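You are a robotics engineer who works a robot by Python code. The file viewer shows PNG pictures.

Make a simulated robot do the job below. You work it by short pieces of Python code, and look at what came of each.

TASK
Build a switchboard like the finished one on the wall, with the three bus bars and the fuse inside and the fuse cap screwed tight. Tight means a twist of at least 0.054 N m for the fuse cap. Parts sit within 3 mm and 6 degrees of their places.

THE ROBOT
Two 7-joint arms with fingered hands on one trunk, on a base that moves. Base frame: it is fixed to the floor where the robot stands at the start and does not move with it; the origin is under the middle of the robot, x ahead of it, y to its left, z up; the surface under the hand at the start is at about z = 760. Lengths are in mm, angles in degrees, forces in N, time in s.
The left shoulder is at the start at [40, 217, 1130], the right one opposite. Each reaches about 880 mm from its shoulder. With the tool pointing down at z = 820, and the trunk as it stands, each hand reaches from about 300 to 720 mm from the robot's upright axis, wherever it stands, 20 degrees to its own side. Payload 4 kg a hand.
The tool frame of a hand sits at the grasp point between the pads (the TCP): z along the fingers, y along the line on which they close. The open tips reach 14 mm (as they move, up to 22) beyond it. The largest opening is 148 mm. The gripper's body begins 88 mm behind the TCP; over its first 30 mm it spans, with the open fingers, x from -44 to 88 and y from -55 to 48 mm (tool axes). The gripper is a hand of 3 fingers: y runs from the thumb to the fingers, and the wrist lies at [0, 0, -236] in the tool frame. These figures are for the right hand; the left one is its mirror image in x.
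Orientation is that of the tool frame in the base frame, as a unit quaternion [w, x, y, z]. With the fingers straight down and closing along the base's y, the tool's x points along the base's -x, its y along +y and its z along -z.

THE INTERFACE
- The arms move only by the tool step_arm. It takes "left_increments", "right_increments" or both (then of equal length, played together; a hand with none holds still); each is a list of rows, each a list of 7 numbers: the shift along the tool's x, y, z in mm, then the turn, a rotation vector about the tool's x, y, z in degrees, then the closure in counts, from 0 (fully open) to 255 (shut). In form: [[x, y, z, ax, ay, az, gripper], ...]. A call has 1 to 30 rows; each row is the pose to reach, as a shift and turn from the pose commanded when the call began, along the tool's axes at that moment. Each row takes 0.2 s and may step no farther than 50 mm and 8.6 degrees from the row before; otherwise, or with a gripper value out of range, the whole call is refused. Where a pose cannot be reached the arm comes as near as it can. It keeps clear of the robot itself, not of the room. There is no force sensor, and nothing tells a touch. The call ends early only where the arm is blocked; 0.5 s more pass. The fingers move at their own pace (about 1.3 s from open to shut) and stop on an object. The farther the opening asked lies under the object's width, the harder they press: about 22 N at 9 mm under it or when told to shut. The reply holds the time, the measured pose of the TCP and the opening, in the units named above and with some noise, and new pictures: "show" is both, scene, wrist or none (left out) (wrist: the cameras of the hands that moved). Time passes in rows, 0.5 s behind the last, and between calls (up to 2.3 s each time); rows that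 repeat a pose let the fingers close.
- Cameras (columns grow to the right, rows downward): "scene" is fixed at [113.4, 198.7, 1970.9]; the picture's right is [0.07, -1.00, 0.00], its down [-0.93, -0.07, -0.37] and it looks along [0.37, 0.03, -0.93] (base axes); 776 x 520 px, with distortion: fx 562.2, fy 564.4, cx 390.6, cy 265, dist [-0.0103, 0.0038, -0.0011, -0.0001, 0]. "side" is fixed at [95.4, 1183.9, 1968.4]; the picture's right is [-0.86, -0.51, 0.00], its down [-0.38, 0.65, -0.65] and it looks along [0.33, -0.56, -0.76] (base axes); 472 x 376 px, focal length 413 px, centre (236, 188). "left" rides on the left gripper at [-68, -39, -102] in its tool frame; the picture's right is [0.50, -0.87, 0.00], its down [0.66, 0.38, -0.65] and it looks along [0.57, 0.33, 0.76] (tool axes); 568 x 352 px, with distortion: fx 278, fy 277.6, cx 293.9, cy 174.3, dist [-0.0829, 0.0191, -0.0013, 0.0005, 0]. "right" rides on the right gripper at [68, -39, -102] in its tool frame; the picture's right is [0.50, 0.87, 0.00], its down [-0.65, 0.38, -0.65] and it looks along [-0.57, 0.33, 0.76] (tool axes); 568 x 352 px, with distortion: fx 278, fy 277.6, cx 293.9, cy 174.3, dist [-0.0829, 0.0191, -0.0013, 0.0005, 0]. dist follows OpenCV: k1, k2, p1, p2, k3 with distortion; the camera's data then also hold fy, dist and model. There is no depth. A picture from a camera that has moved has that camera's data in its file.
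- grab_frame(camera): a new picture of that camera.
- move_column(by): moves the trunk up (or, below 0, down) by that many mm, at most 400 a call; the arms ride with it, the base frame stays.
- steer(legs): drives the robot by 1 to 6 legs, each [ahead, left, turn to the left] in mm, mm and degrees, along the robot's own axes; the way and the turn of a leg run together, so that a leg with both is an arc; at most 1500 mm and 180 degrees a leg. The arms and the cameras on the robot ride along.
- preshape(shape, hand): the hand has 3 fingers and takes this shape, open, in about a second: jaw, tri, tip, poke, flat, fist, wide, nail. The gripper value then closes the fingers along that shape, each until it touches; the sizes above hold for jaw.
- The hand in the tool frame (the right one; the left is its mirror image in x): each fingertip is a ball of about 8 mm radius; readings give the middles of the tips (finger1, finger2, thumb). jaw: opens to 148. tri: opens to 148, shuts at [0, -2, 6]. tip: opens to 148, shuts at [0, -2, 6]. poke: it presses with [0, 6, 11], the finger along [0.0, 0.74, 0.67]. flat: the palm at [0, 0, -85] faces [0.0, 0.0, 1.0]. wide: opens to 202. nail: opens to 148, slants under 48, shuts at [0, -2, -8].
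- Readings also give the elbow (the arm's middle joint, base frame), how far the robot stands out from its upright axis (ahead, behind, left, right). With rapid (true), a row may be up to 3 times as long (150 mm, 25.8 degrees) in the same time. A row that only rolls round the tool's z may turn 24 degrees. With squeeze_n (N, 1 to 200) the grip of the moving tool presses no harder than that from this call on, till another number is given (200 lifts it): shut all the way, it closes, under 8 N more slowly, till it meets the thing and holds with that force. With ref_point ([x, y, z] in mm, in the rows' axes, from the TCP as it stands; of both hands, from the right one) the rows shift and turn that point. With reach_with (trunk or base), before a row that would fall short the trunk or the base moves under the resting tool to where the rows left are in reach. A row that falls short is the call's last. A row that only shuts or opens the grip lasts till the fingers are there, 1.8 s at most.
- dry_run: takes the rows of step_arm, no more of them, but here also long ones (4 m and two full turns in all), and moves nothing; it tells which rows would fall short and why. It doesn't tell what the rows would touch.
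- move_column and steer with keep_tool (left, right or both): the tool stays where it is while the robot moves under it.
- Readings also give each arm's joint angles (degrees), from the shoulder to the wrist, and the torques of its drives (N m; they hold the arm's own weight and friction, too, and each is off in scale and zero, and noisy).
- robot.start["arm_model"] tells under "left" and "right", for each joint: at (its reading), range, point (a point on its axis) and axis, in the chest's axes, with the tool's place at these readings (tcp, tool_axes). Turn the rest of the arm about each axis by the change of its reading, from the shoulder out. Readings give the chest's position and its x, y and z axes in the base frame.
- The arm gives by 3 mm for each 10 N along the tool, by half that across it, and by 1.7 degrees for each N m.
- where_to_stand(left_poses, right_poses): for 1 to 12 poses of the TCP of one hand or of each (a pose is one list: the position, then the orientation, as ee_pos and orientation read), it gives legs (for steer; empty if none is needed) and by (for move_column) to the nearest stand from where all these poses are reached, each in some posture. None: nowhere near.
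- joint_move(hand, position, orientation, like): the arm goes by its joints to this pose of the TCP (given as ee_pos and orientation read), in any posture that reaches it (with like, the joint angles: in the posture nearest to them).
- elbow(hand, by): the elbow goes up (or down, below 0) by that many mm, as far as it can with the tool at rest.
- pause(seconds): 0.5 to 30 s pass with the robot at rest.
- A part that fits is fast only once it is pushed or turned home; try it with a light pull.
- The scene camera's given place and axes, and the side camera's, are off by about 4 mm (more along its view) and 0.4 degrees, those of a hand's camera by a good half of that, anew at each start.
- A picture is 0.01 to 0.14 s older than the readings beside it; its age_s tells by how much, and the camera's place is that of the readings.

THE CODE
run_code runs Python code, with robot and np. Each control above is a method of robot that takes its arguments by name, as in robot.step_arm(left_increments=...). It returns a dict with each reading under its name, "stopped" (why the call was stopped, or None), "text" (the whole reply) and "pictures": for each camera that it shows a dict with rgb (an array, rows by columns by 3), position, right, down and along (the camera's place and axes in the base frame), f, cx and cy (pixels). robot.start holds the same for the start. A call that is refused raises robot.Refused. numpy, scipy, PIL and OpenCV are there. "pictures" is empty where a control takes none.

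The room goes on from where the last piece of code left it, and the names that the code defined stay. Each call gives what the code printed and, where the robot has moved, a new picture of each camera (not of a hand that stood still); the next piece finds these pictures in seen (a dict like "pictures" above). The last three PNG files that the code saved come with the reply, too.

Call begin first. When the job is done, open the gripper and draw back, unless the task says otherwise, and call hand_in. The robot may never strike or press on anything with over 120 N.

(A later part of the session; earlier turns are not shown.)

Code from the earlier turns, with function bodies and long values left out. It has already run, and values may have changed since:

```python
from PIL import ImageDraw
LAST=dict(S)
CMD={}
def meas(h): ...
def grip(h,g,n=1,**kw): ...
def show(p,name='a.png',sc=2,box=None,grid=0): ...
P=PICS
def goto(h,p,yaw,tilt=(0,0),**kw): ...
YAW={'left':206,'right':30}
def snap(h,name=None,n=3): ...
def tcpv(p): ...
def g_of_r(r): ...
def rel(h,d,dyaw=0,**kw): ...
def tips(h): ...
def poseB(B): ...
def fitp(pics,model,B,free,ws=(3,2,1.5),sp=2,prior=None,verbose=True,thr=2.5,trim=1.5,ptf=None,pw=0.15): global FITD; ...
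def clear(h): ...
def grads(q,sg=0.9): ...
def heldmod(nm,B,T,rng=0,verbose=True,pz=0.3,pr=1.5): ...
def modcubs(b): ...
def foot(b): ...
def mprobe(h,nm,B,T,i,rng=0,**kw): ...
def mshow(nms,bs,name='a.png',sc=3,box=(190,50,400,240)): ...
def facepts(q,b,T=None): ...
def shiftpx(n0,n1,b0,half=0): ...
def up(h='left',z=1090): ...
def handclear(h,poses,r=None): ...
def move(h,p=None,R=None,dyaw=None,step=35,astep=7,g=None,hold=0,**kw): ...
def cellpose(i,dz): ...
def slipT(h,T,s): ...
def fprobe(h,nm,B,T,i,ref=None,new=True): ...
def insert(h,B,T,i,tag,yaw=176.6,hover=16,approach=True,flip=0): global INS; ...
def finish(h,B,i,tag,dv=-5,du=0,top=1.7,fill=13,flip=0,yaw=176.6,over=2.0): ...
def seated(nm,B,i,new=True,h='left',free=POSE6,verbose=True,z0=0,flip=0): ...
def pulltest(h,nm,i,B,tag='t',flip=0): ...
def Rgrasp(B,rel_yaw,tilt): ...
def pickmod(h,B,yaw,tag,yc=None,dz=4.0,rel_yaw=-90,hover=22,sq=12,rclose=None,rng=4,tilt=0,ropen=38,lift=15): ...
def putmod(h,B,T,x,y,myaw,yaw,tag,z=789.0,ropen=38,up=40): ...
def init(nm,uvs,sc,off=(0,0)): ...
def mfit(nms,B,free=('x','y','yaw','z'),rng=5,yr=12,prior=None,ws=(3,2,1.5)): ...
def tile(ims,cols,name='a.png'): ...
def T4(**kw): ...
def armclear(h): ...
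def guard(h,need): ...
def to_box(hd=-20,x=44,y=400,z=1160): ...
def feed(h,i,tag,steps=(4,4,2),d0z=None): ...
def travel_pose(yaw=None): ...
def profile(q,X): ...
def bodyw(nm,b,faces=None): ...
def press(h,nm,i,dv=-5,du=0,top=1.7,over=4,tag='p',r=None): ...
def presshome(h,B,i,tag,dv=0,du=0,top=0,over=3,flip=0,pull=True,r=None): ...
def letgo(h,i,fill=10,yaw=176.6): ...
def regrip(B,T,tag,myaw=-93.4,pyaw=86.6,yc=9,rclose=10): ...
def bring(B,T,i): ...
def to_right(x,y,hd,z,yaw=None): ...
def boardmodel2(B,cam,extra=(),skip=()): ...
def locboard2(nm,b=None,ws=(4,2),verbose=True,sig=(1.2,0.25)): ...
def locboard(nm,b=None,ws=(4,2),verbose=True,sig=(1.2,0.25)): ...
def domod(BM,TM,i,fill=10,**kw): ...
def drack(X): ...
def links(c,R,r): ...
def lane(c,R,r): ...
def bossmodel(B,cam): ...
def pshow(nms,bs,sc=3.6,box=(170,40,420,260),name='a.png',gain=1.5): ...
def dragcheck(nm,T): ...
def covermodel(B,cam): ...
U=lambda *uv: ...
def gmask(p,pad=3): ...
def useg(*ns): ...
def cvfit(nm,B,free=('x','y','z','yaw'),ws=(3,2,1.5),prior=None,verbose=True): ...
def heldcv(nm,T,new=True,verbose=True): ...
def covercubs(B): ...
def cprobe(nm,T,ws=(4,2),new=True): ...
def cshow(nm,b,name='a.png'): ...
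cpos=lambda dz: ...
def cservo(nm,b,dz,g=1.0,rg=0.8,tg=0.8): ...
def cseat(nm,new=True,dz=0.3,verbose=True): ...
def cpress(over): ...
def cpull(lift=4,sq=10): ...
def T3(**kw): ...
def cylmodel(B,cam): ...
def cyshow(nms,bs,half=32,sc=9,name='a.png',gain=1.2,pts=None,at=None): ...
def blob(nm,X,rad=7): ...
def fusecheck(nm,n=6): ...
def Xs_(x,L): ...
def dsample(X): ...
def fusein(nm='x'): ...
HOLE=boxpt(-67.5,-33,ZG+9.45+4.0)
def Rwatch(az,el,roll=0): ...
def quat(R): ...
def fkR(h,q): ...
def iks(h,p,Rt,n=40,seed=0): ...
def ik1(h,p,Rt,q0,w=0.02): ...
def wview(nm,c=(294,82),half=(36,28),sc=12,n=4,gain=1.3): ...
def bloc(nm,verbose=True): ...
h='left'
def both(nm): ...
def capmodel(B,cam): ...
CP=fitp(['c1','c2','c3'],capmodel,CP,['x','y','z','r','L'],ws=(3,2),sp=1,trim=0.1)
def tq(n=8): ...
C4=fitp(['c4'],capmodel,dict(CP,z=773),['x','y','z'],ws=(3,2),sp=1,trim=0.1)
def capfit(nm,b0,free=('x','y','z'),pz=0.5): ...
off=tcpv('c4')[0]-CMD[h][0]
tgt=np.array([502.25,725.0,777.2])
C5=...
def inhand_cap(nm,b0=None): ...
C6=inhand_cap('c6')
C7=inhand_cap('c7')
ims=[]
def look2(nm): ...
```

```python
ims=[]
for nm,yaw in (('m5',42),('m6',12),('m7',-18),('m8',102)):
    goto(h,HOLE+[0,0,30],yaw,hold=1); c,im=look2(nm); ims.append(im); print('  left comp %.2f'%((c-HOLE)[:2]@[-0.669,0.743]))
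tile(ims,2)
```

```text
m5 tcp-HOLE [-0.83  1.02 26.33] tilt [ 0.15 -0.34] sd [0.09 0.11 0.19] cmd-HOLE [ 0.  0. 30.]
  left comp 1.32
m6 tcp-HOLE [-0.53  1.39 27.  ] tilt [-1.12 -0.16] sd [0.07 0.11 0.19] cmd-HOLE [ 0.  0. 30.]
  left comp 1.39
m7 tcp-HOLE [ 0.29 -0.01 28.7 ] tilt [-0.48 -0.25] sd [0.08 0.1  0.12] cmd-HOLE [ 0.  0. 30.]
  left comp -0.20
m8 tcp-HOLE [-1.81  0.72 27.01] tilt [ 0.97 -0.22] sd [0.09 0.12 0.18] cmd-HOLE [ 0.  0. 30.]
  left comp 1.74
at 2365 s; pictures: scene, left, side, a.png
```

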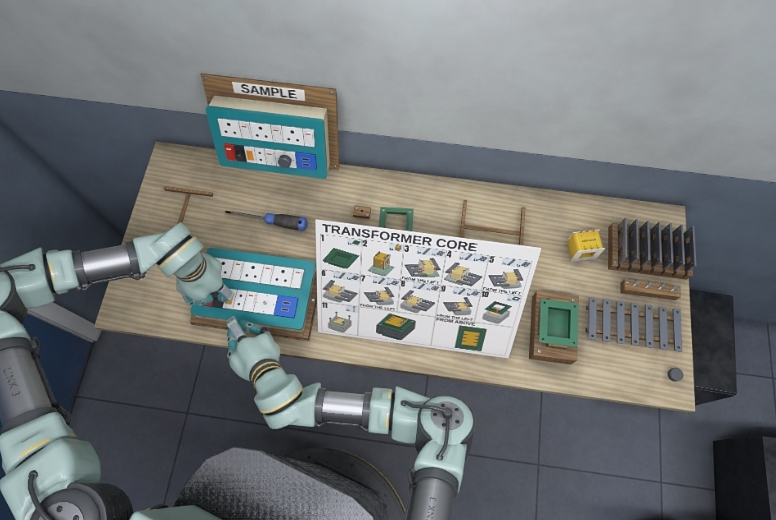

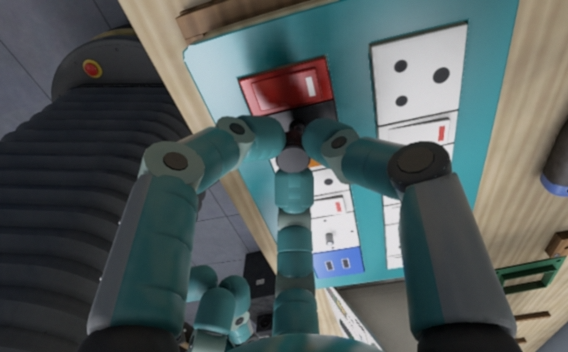

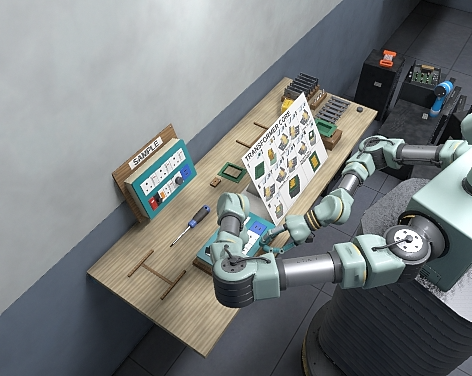

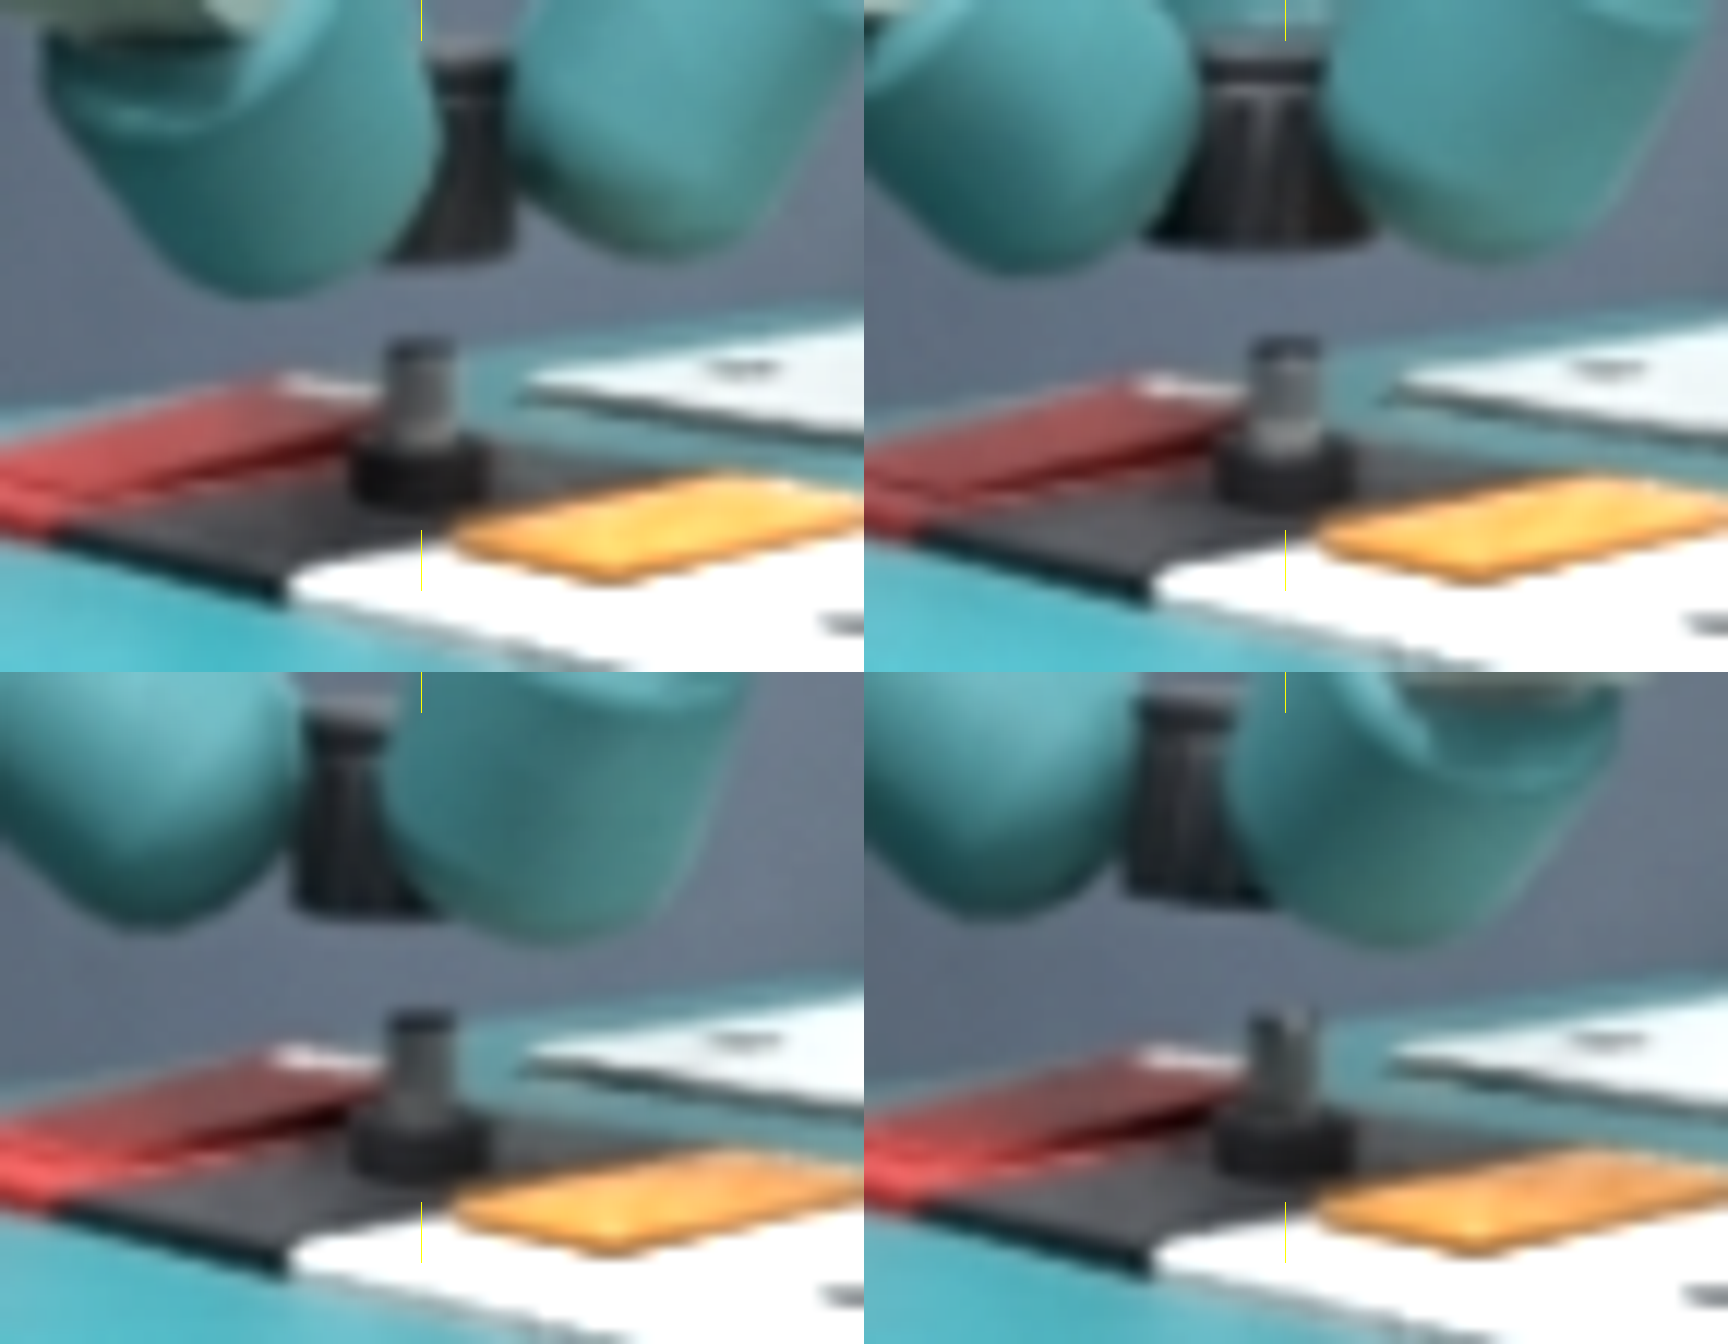

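```python
FT=np.array([0.35,-0.35])
goto(h,HOLE+[0.3,-0.7,28],-18,hold=1); snap(h,'n1',n=2); c,R=bloc('n1')
def center(zt,tol=0.3,n=6,gain=0.65,nm='n1'):
    global c
    for i in range(n):
        e=(c-HOLE)[:2]-FT; z=(c-HOLE)[2]
        if np.linalg.norm(e)<tol and abs(z-zt)<0.6: break
        rel(h,[-gain*e[0],-gain*e[1],(zt-z)*(0.7 if abs(zt-z)<2 else 0.9)],step=2,hold=1); snap(h,nm,n=2); c,R=bloc(nm)
center(15.3)
c,im=look2('n2'); tile([im,show(P['n2'],None,12,(258,112,330,168))],2)
```

```text
n1 tcp-HOLE [ 0.66  0.58 27.1 ] tilt [-0.4  -0.15] sd [0.07 0.09 0.12] cmd-HOLE [ 0.3 -0.7 28. ]
n1 tcp-HOLE [-0.16 -0.5  16.1 ] tilt [-0.36 -0.09] sd [0.05 0.08 0.1 ] cmd-HOLE [ 0.1  -1.31 17.38]
n1 tcp-HOLE [ 0.03 -0.71 14.72] tilt [-0.39 -0.09] sd [0.05 0.08 0.1 ] cmd-HOLE [ 0.43 -1.21 16.81]
n1 tcp-HOLE [ 0.07 -0.68 14.8 ] tilt [-0.37 -0.14] sd [0.05 0.08 0.1 ] cmd-HOLE [ 0.64 -0.97 17.22]
n1 tcp-HOLE [ 0.33  0.16 16.18] tilt [-0.38 -0.09] sd [0.05 0.08 0.11] cmd-HOLE [ 0.82 -0.76 17.57]
n1 tcp-HOLE [ 0.31  0.05 16.12] tilt [-0.39 -0.09] sd [0.05 0.08 0.11] cmd-HOLE [ 0.83 -1.09 16.96]
n1 tcp-HOLE [ 0.44 -0.47 15.43] tilt [-0.39 -0.04] sd [0.05 0.08 0.1 ] cmd-HOLE [ 0.86 -1.35 16.38]
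n2 tcp-HOLE [ 0.49 -0.51 15.41] tilt [-0.38 -0.08] sd [0.05 0.08 0.1 ] cmd-HOLE [ 0.86 -1.35 16.38]
at 2378 s; pictures: scene, left, side, a.png
```

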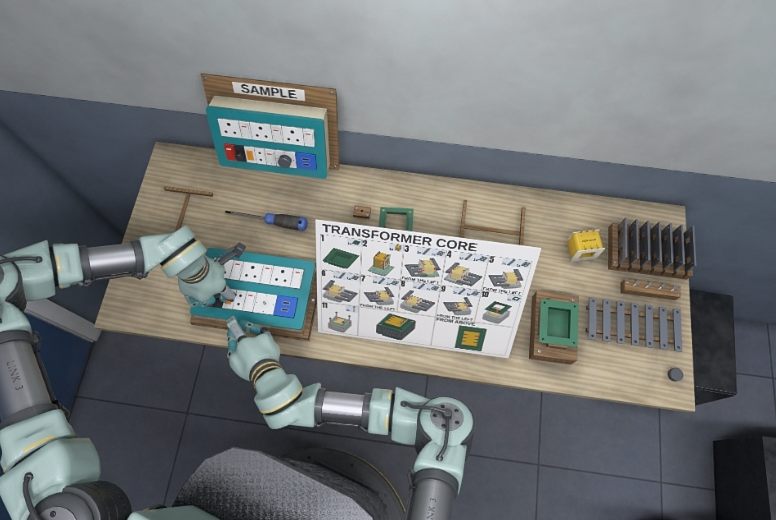

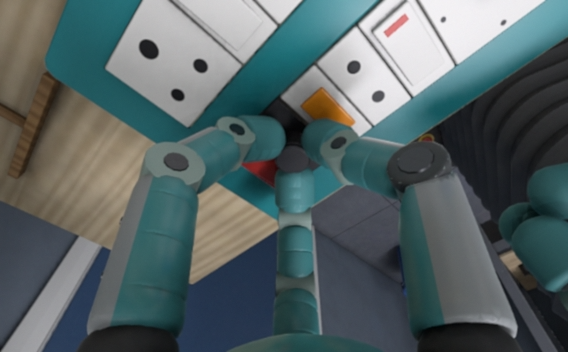

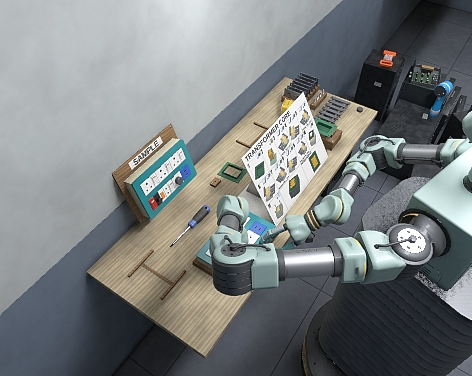

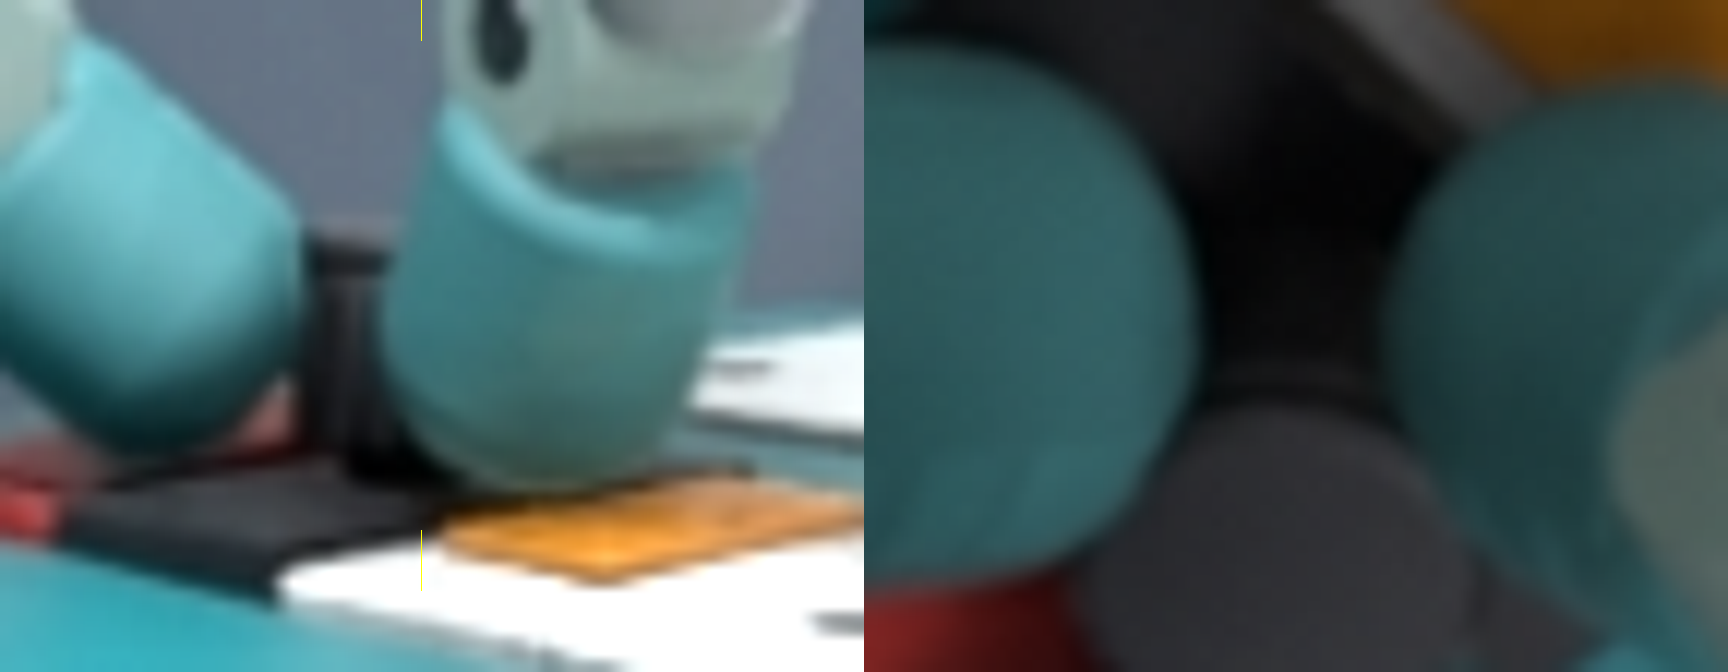

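```python
import cv2
def shift(a,b,box):
    A=P[a]['rgb'][box[1]:box[3],box[0]:box[2]].astype(np.float32).mean(2); B=P[b]['rgb'][box[1]:box[3],box[0]:box[2]].astype(np.float32).mean(2)
    M=np.eye(2,3,dtype=np.float32); _,M=cv2.findTransformECC(A,B,M,cv2.MOTION_TRANSLATION,(3,100,1e-6),None,3); return np.round(M[:,2],2)
print('sample',shift('wm8','wn2',(10,135,150,235)),'board',shift('wm8','wn2',(30,10,240,80)),'door',shift('wm8','wn2',(480,140,565,220)))
FT=np.array([0.25,-0.25])
center(13.3,tol=0.35,n=3)
c,im=look2('n3'); tile([im,show(P['n3'],None,12,(258,112,330,168))],2); tips(h)
```

```text
sample [-0.02 -0.07] board [1.36 0.06] door [-0.06 -0.02]
n1 tcp-HOLE [ 0.3  -0.61 13.81] tilt [-0.38 -0.05] sd [0.04 0.08 0.1 ] cmd-HOLE [ 0.71 -1.18 14.48]
n1 tcp-HOLE [ 0.32 -0.6  13.79] tilt [-0.38 -0.03] sd [0.04 0.08 0.09] cmd-HOLE [ 0.67 -0.94 14.13]
n1 tcp-HOLE [ 0.32 -0.6  13.78] tilt [-0.37 -0.03] sd [0.04 0.08 0.09] cmd-HOLE [ 0.63 -0.71 13.78]
n3 tcp-HOLE [ 0.32 -0.6  13.78] tilt [-0.38 -0.04] sd [0.04 0.08 0.09] cmd-HOLE [ 0.63 -0.71 13.78]
  w 12.6 tips [[-11.6, 7.3, 4.9], [13.0, 6.4, 5.0], [-0.2, -13.0, 7.1]] r [13.71 14.49 13.  ] tcp-cmd [-1.5  -0.07 -0.81]
at 2382 s; pictures: scene, side, a.png
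```

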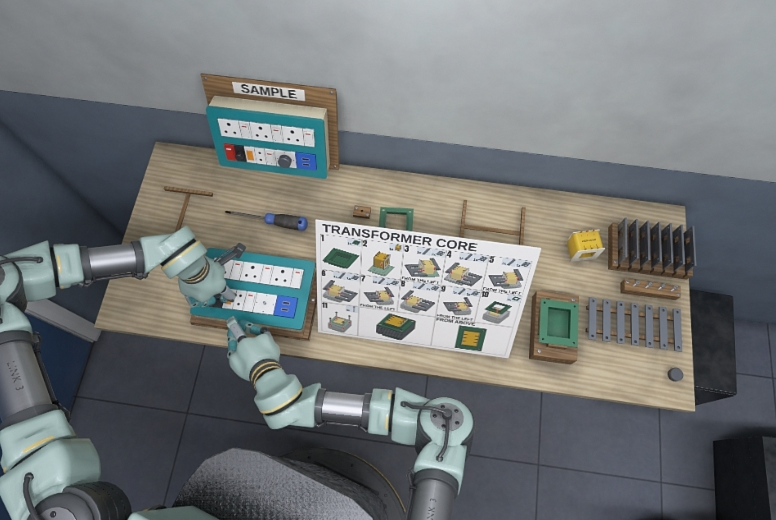

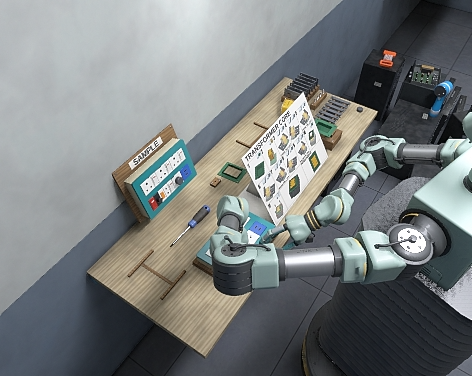

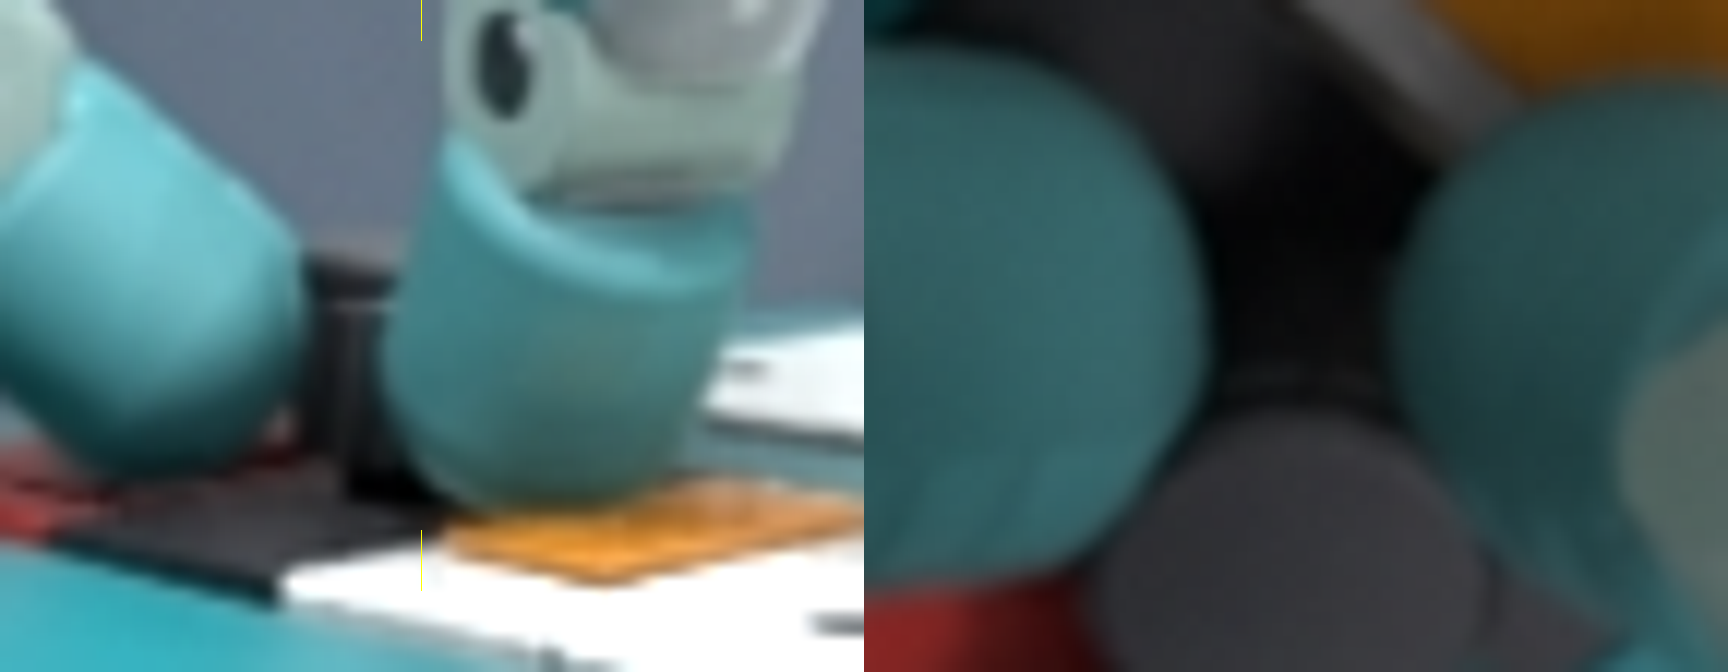

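```python
rel(h,[0,0,-1.2],step=0.6,hold=1); c,im=look2('n4'); ims=[im]; print('board',shift('wm8','wn4',(30,10,240,80)))
grip(h,g_of_r(19),n=2); rel(h,[0,0,3],step=1.5,hold=1); c,im=look2('n5'); ims.append(im); print('board',shift('wm8','wn5',(30,10,240,80)))
rel(h,[0,0,22],step=6,hold=1); c,im=look2('n6'); ims.append(im); ims.append(show(P['n6'],None,12,(258,90,330,146)))
tile(ims,2)
```

```text
n4 tcp-HOLE [ 0.34 -0.66 13.47] tilt [-0.38 -0.03] sd [0.04 0.08 0.1 ] cmd-HOLE [ 0.63 -0.71 12.58]
board [ 1.33 -0.22]
n5 tcp-HOLE [ 0.7   0.37 14.44] tilt [-0.28 -0.22] sd [0.04 0.07 0.09] cmd-HOLE [ 0.63 -0.71 15.58]
board [-0.67 -0.13]
n6 tcp-HOLE [ 0.96  0.27 36.11] tilt [-0.36 -0.25] sd [0.09 0.1  0.1 ] cmd-HOLE [ 0.63 -0.71 37.58]
at 2390 s; pictures: scene, left, side, a.png
```

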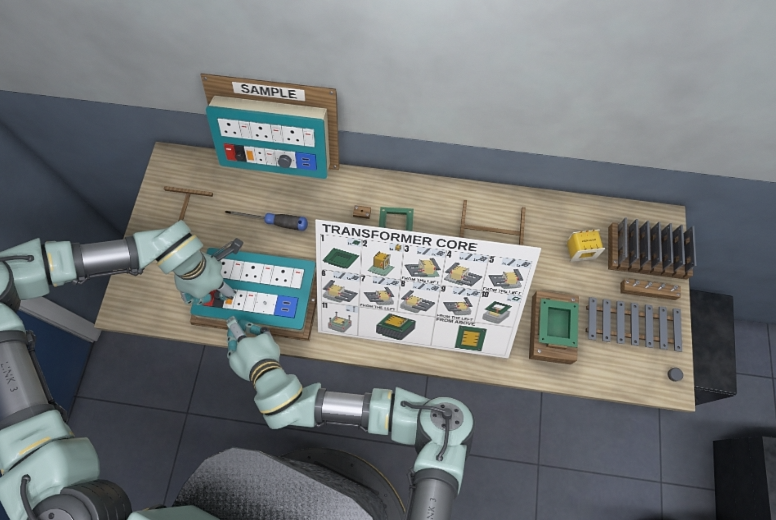

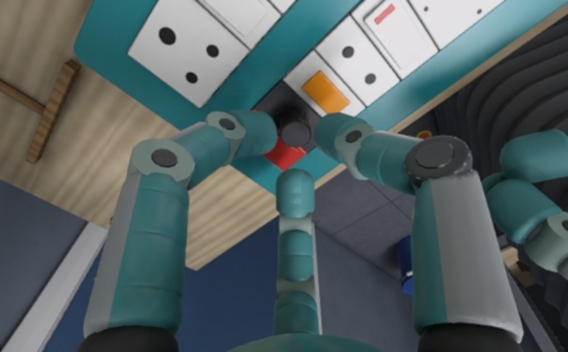

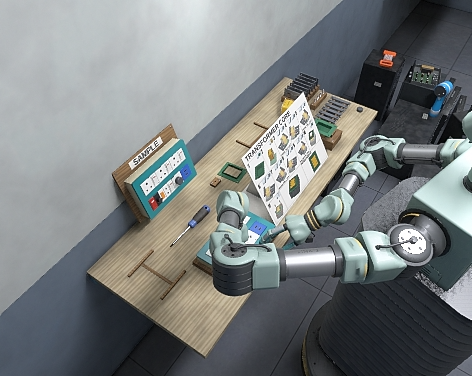

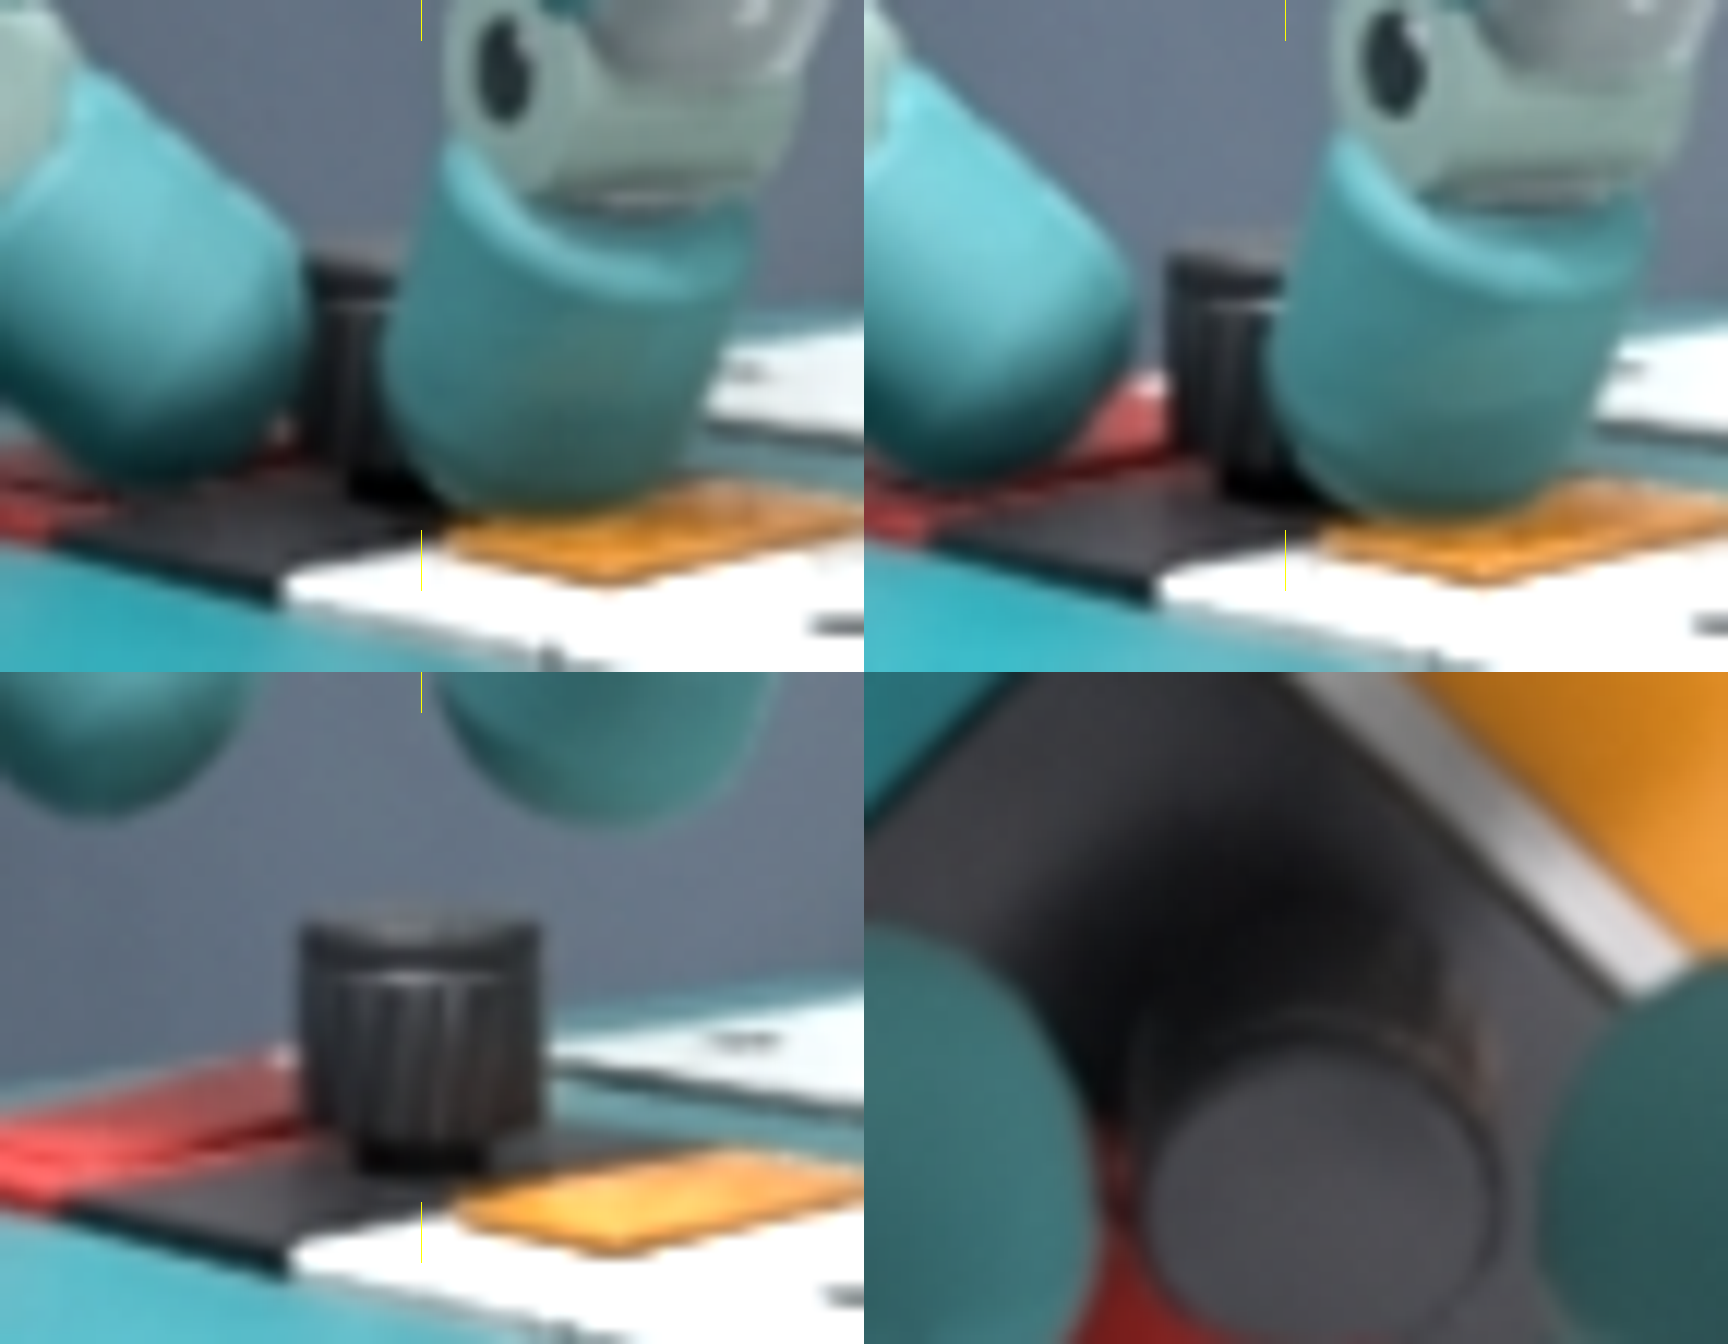

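```python
FT=np.array([0.2,-0.1])
goto(h,HOLE+[0,-0.7,36],162,hold=1); snap(h,'n1',n=2); c,R=bloc('n1')
center(16.0,tol=0.4,n=4)
t0=tq(12); print('zero',t0)
grip(h,255,n=4,squeeze_n=6); tips(h); c,im=look2('o0'); print(tq(8))
tile([im,show(P['o0'],None,1.5)],2)
```

```text
n1 tcp-HOLE [ 1.65 -0.57 30.09] tilt [ 0.77 -0.15] sd [0.07 0.4  0.44] cmd-HOLE [ 0.  -0.7 36. ]
n1 tcp-HOLE [ 1.16 -0.88 17.75] tilt [ 0.71 -0.16] sd [0.1  0.4  0.46] cmd-HOLE [-0.95 -0.39 23.32]
n1 tcp-HOLE [-1.48  1.87 20.67] tilt [-0.2   0.17] sd [0.11 0.4  0.45] cmd-HOLE [-1.57  0.11 22.09]
n1 tcp-HOLE [-1.44 -0.13 16.45] tilt [-0.1   0.14] sd [0.12 0.39 0.44] cmd-HOLE [-0.48 -1.17 17.88]
n1 tcp-HOLE [-0.26  0.49 16.  ] tilt [-0.18  0.18] sd [0.11 0.38 0.42] cmd-HOLE [ 0.59 -1.15 17.56]
zero ([0.02, 0.02, 0.01, -0.02, 0.06, 0.0, 0.06, 0.0, -0.01, 0.01, 0.03, -0.03], 0.012)
  w 15.4 tips [[-11.7, 7.3, 4.9], [11.0, 7.9, 4.4], [-0.3, -14.3, 4.8]] r [13.79 13.54 14.3 ] tcp-cmd [-0.36  0.77 -1.69]
o0 tcp-HOLE [ 1.91 -1.97 12.51] tilt [ 0.7  -0.18] sd [0.12 0.41 0.46] cmd-HOLE [ 0.59 -1.15 17.56]
([-0.01, 0.02, 0.01, 0.04, -0.02, -0.02, 0.05, 0.06], 0.016)
at 2416 s; pictures: scene, left, side, a.png
```

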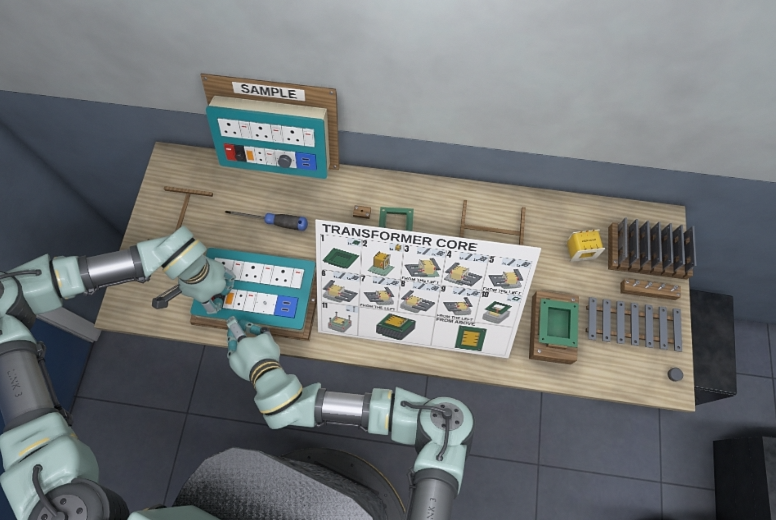

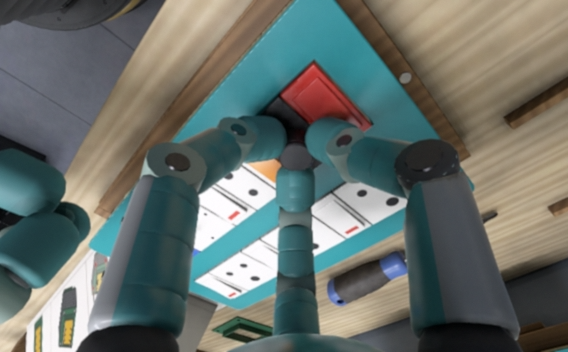

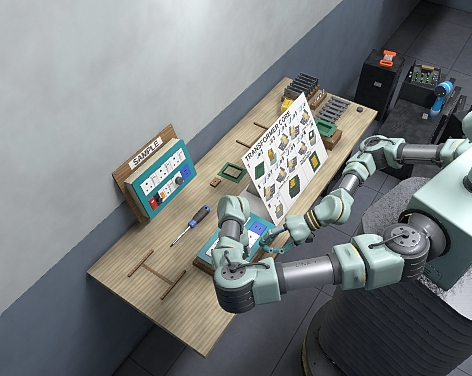

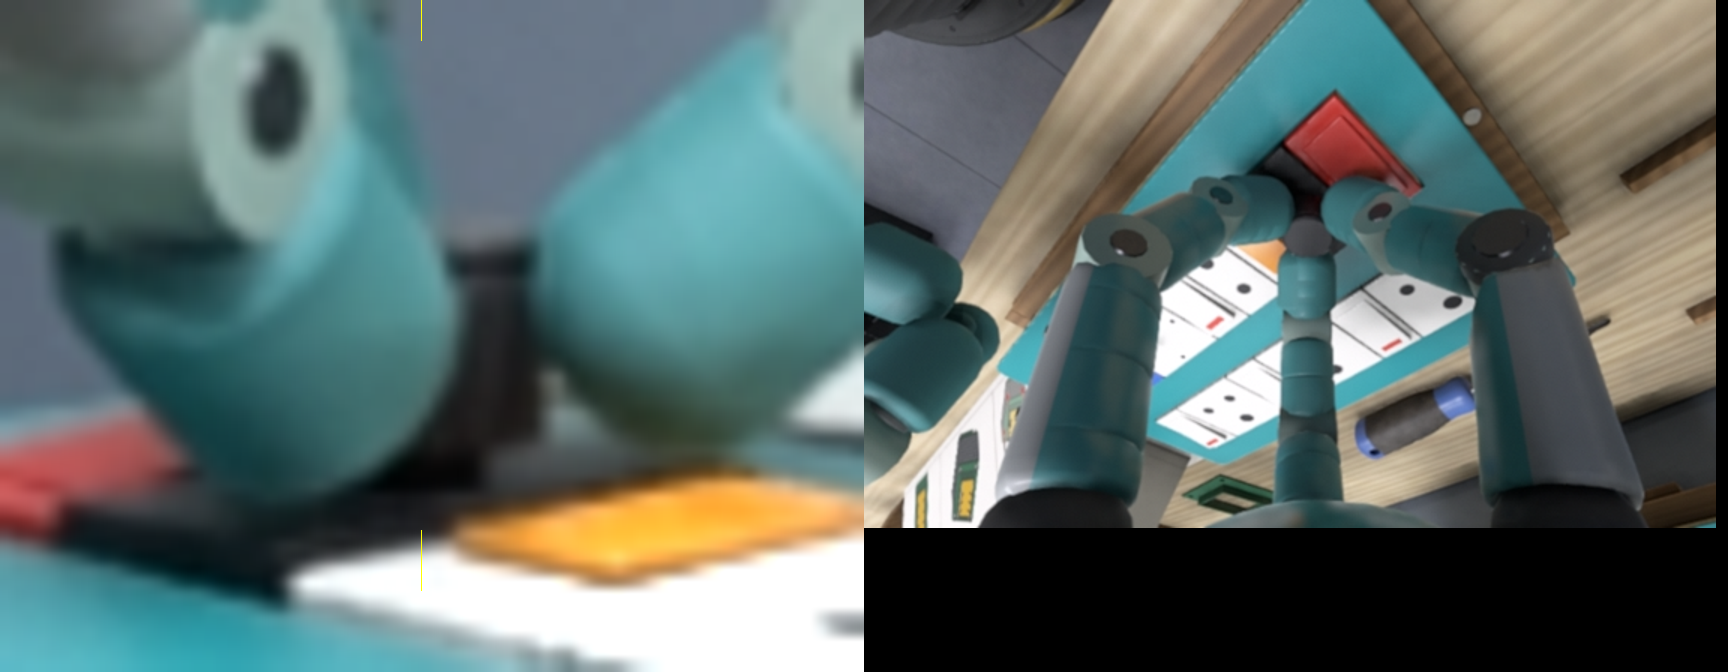

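```python
def wl(nm):
    im=wview(nm,c=(294,84)); d=ImageDraw.Draw(im)
    for y in (253,300,455,505): d.line([(0,y),(60,y)],fill='yellow'); d.line([(800,y),(864,y)],fill='yellow')
    d.line([(421,0),(421,40)],fill='yellow'); return im
def turn(d,dz=0,astep=6):
    rel(h,[0,0,dz],dyaw=-d,astep=astep); v=[LAST['left_joint torques'][6]]
    print('yaw',YAW[h],'tq',v,tq(5),'tcp-HOLE',np.round(meas(h)[0]-HOLE,1),'r',np.round([np.hypot(*t[:2]) for t in LAST['left_fingertips']],1),'z',[t[2] for t in LAST['left_fingertips']])
rel(h,[0,0,-1.5],step=0.75,hold=1); ims=[wl('o1')]
turn(30); ims.append(wl('o2')); turn(30); ims.append(wl('o3')); turn(60); ims.append(wl('o4'))
tile(ims,2)
```

```text
yaw 132 tq [-0.05] ([0.05, 0.01, 0.03, 0.03, -0.02], 0.02) tcp-HOLE [ 0.6 -0.9 15. ] r [13.2 14.4 14.3] z [7.1, 6.3, 4.8]
yaw 102 tq [-0.01] ([0.0, 0.08, -0.02, 0.0, 0.01], 0.014) tcp-HOLE [ 1.3 -0.1 14.3] r [14.1 13.2 14.3] z [5.3, 4.8, 4.8]
yaw 42 tq [-0.04] ([0.01, -0.02, -0.02, 0.02, -0.03], -0.008) tcp-HOLE [ 1.  -0.7 15.7] r [13.3 13.5 13.5] z [5.2, 5.5, 6.8]
at 2432 s; pictures: scene, left, side, a.png
```

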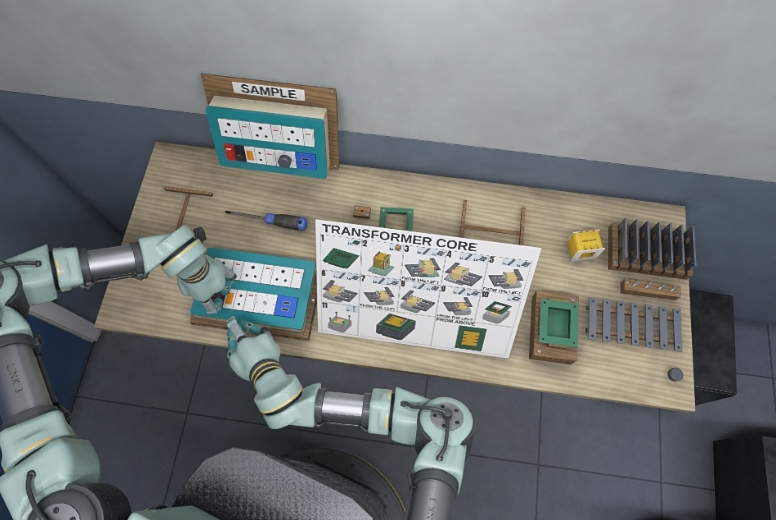

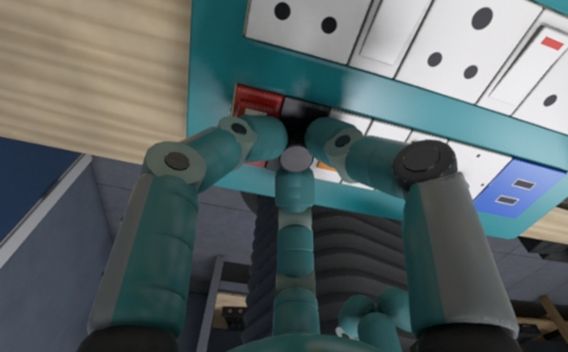

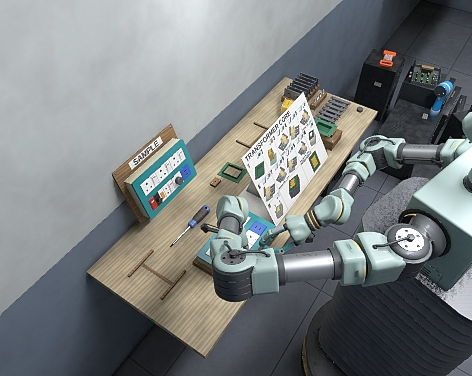

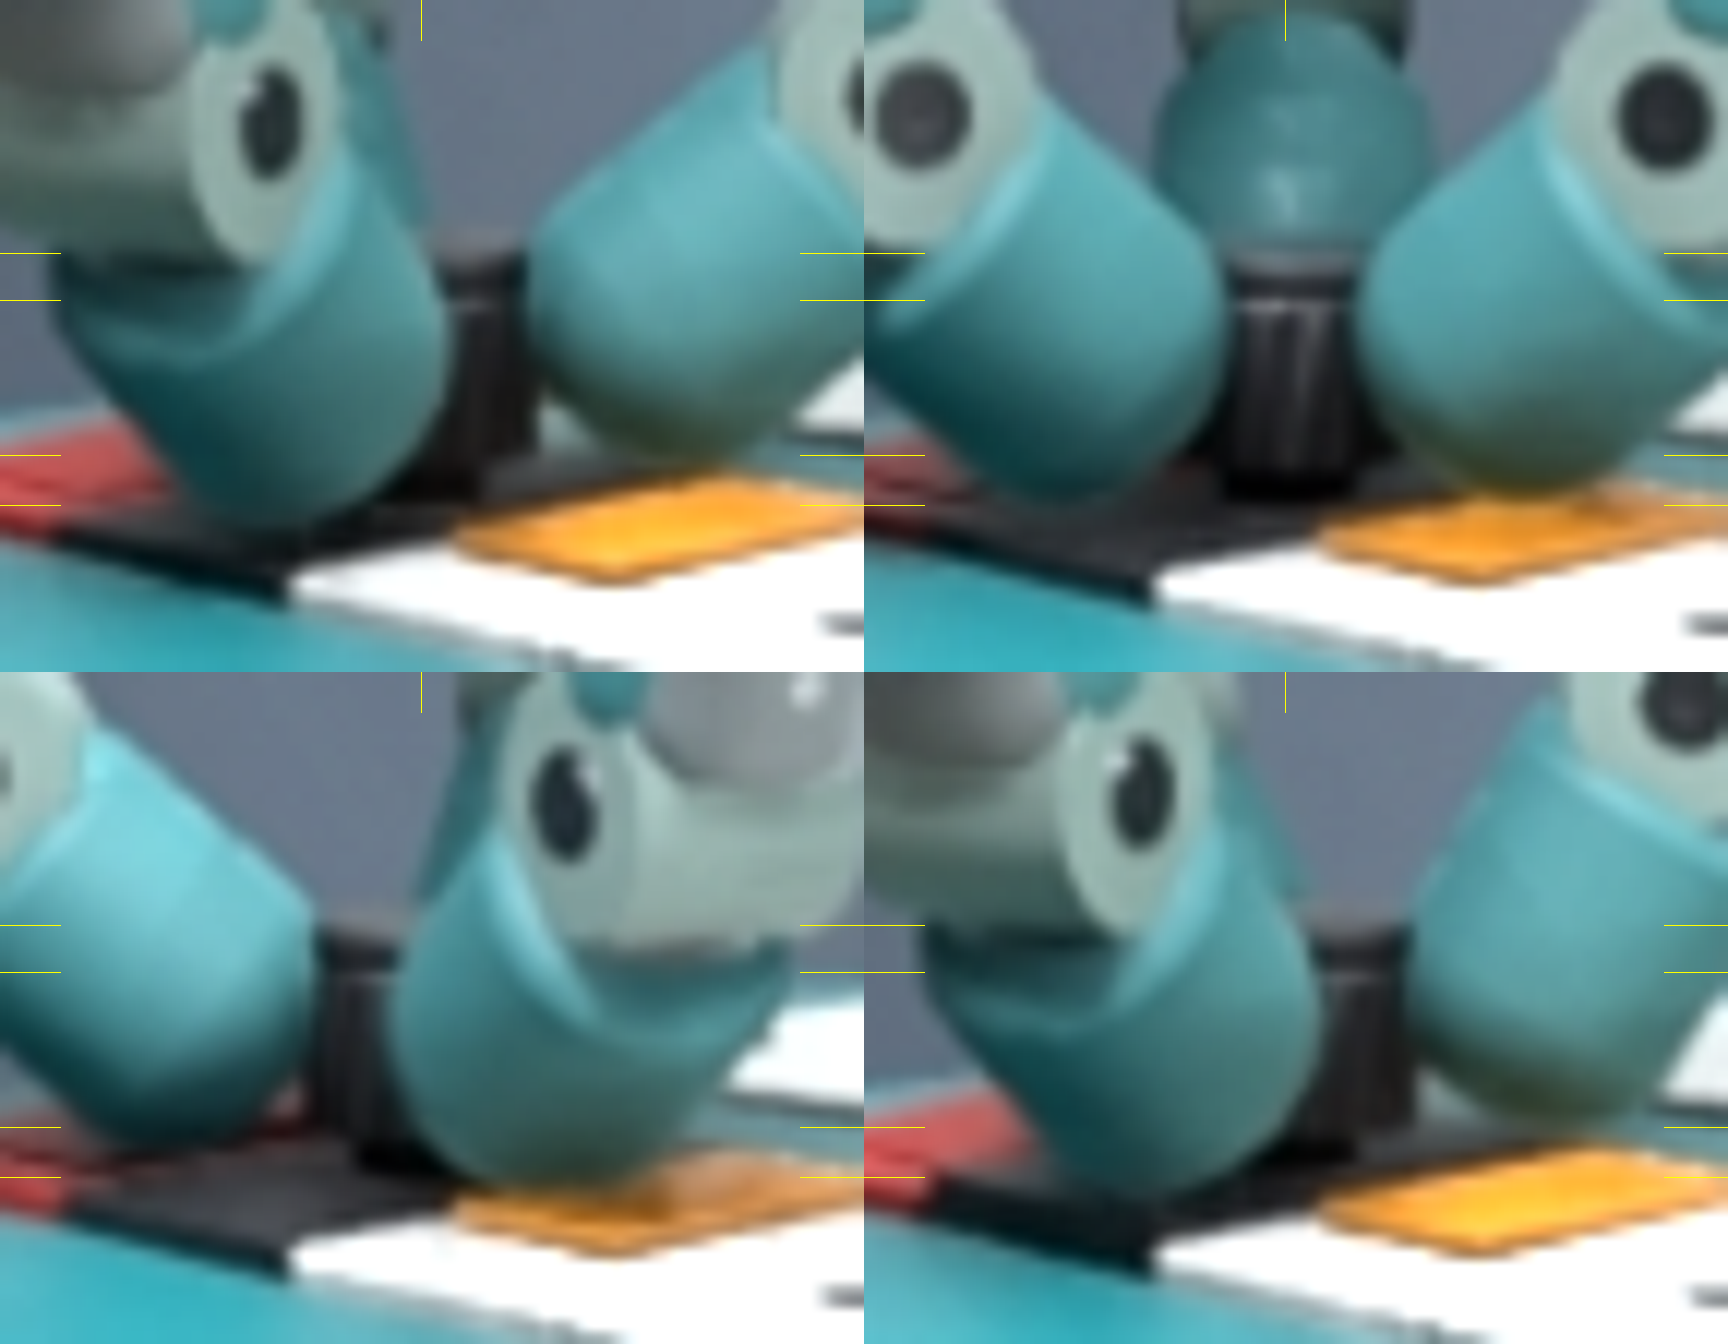

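```python
turn(30,-0.4); ims=[wl('o5')]; turn(30); ims.append(wl('o6')); turn(30); ims.append(wl('o7'))
grip(h,g_of_r(19),n=2); rel(h,[0,0,22],step=6,hold=1); ims.append(wl('o8')); tile(ims,2)
def caph(nm):
    a=P[nm]['rgb'].astype(float); print(nm,np.round(a[68:94,291:299].mean((1,2))).astype(int).tolist())
caph('wn6'); caph('o8'); print(shift('wn6','o8',(30,10,240,80)),shift('wn6','o8',(281,80,308,96)))
```

```text
yaw 12 tq [0.02] ([0.01, -0.01, -0.06, -0.03, -0.01], -0.02) tcp-HOLE [ 0.2  0.4 14. ] r [14.4 13.5 14.2] z [5.9, 5.5, 4.8]
yaw -18 tq [-0.06] ([0.05, -0.05, 0.01, 0.04, -0.02], 0.006) tcp-HOLE [-0.1  0.1 13.8] r [14.4 14.2 14.2] z [5.9, 6.2, 4.8]
yaw -48 tq [0.01] ([-0.02, 0.0, 0.0, 0.0, -0.01], -0.006) tcp-HOLE [ 0.2  0.3 13.8] r [14.4 14.2 14.2] z [5.9, 6.2, 4.8]
wn6 [50, 33, 13, 10, 17, 30, 36, 37, 38, 39, 40, 42, 43, 44, 47, 49, 51, 60, 84, 47, 43, 67, 85, 87, 90, 89]
o8 [38, 19, 5, 16, 24, 27, 29, 30, 31, 30, 29, 29, 31, 33, 37, 41, 48, 44, 36, 36, 45, 66, 82, 87, 90, 90]
[-0.04 -0.15] [ 0.   -0.77]
at 2449 s; pictures: scene, left, side, a.png
```

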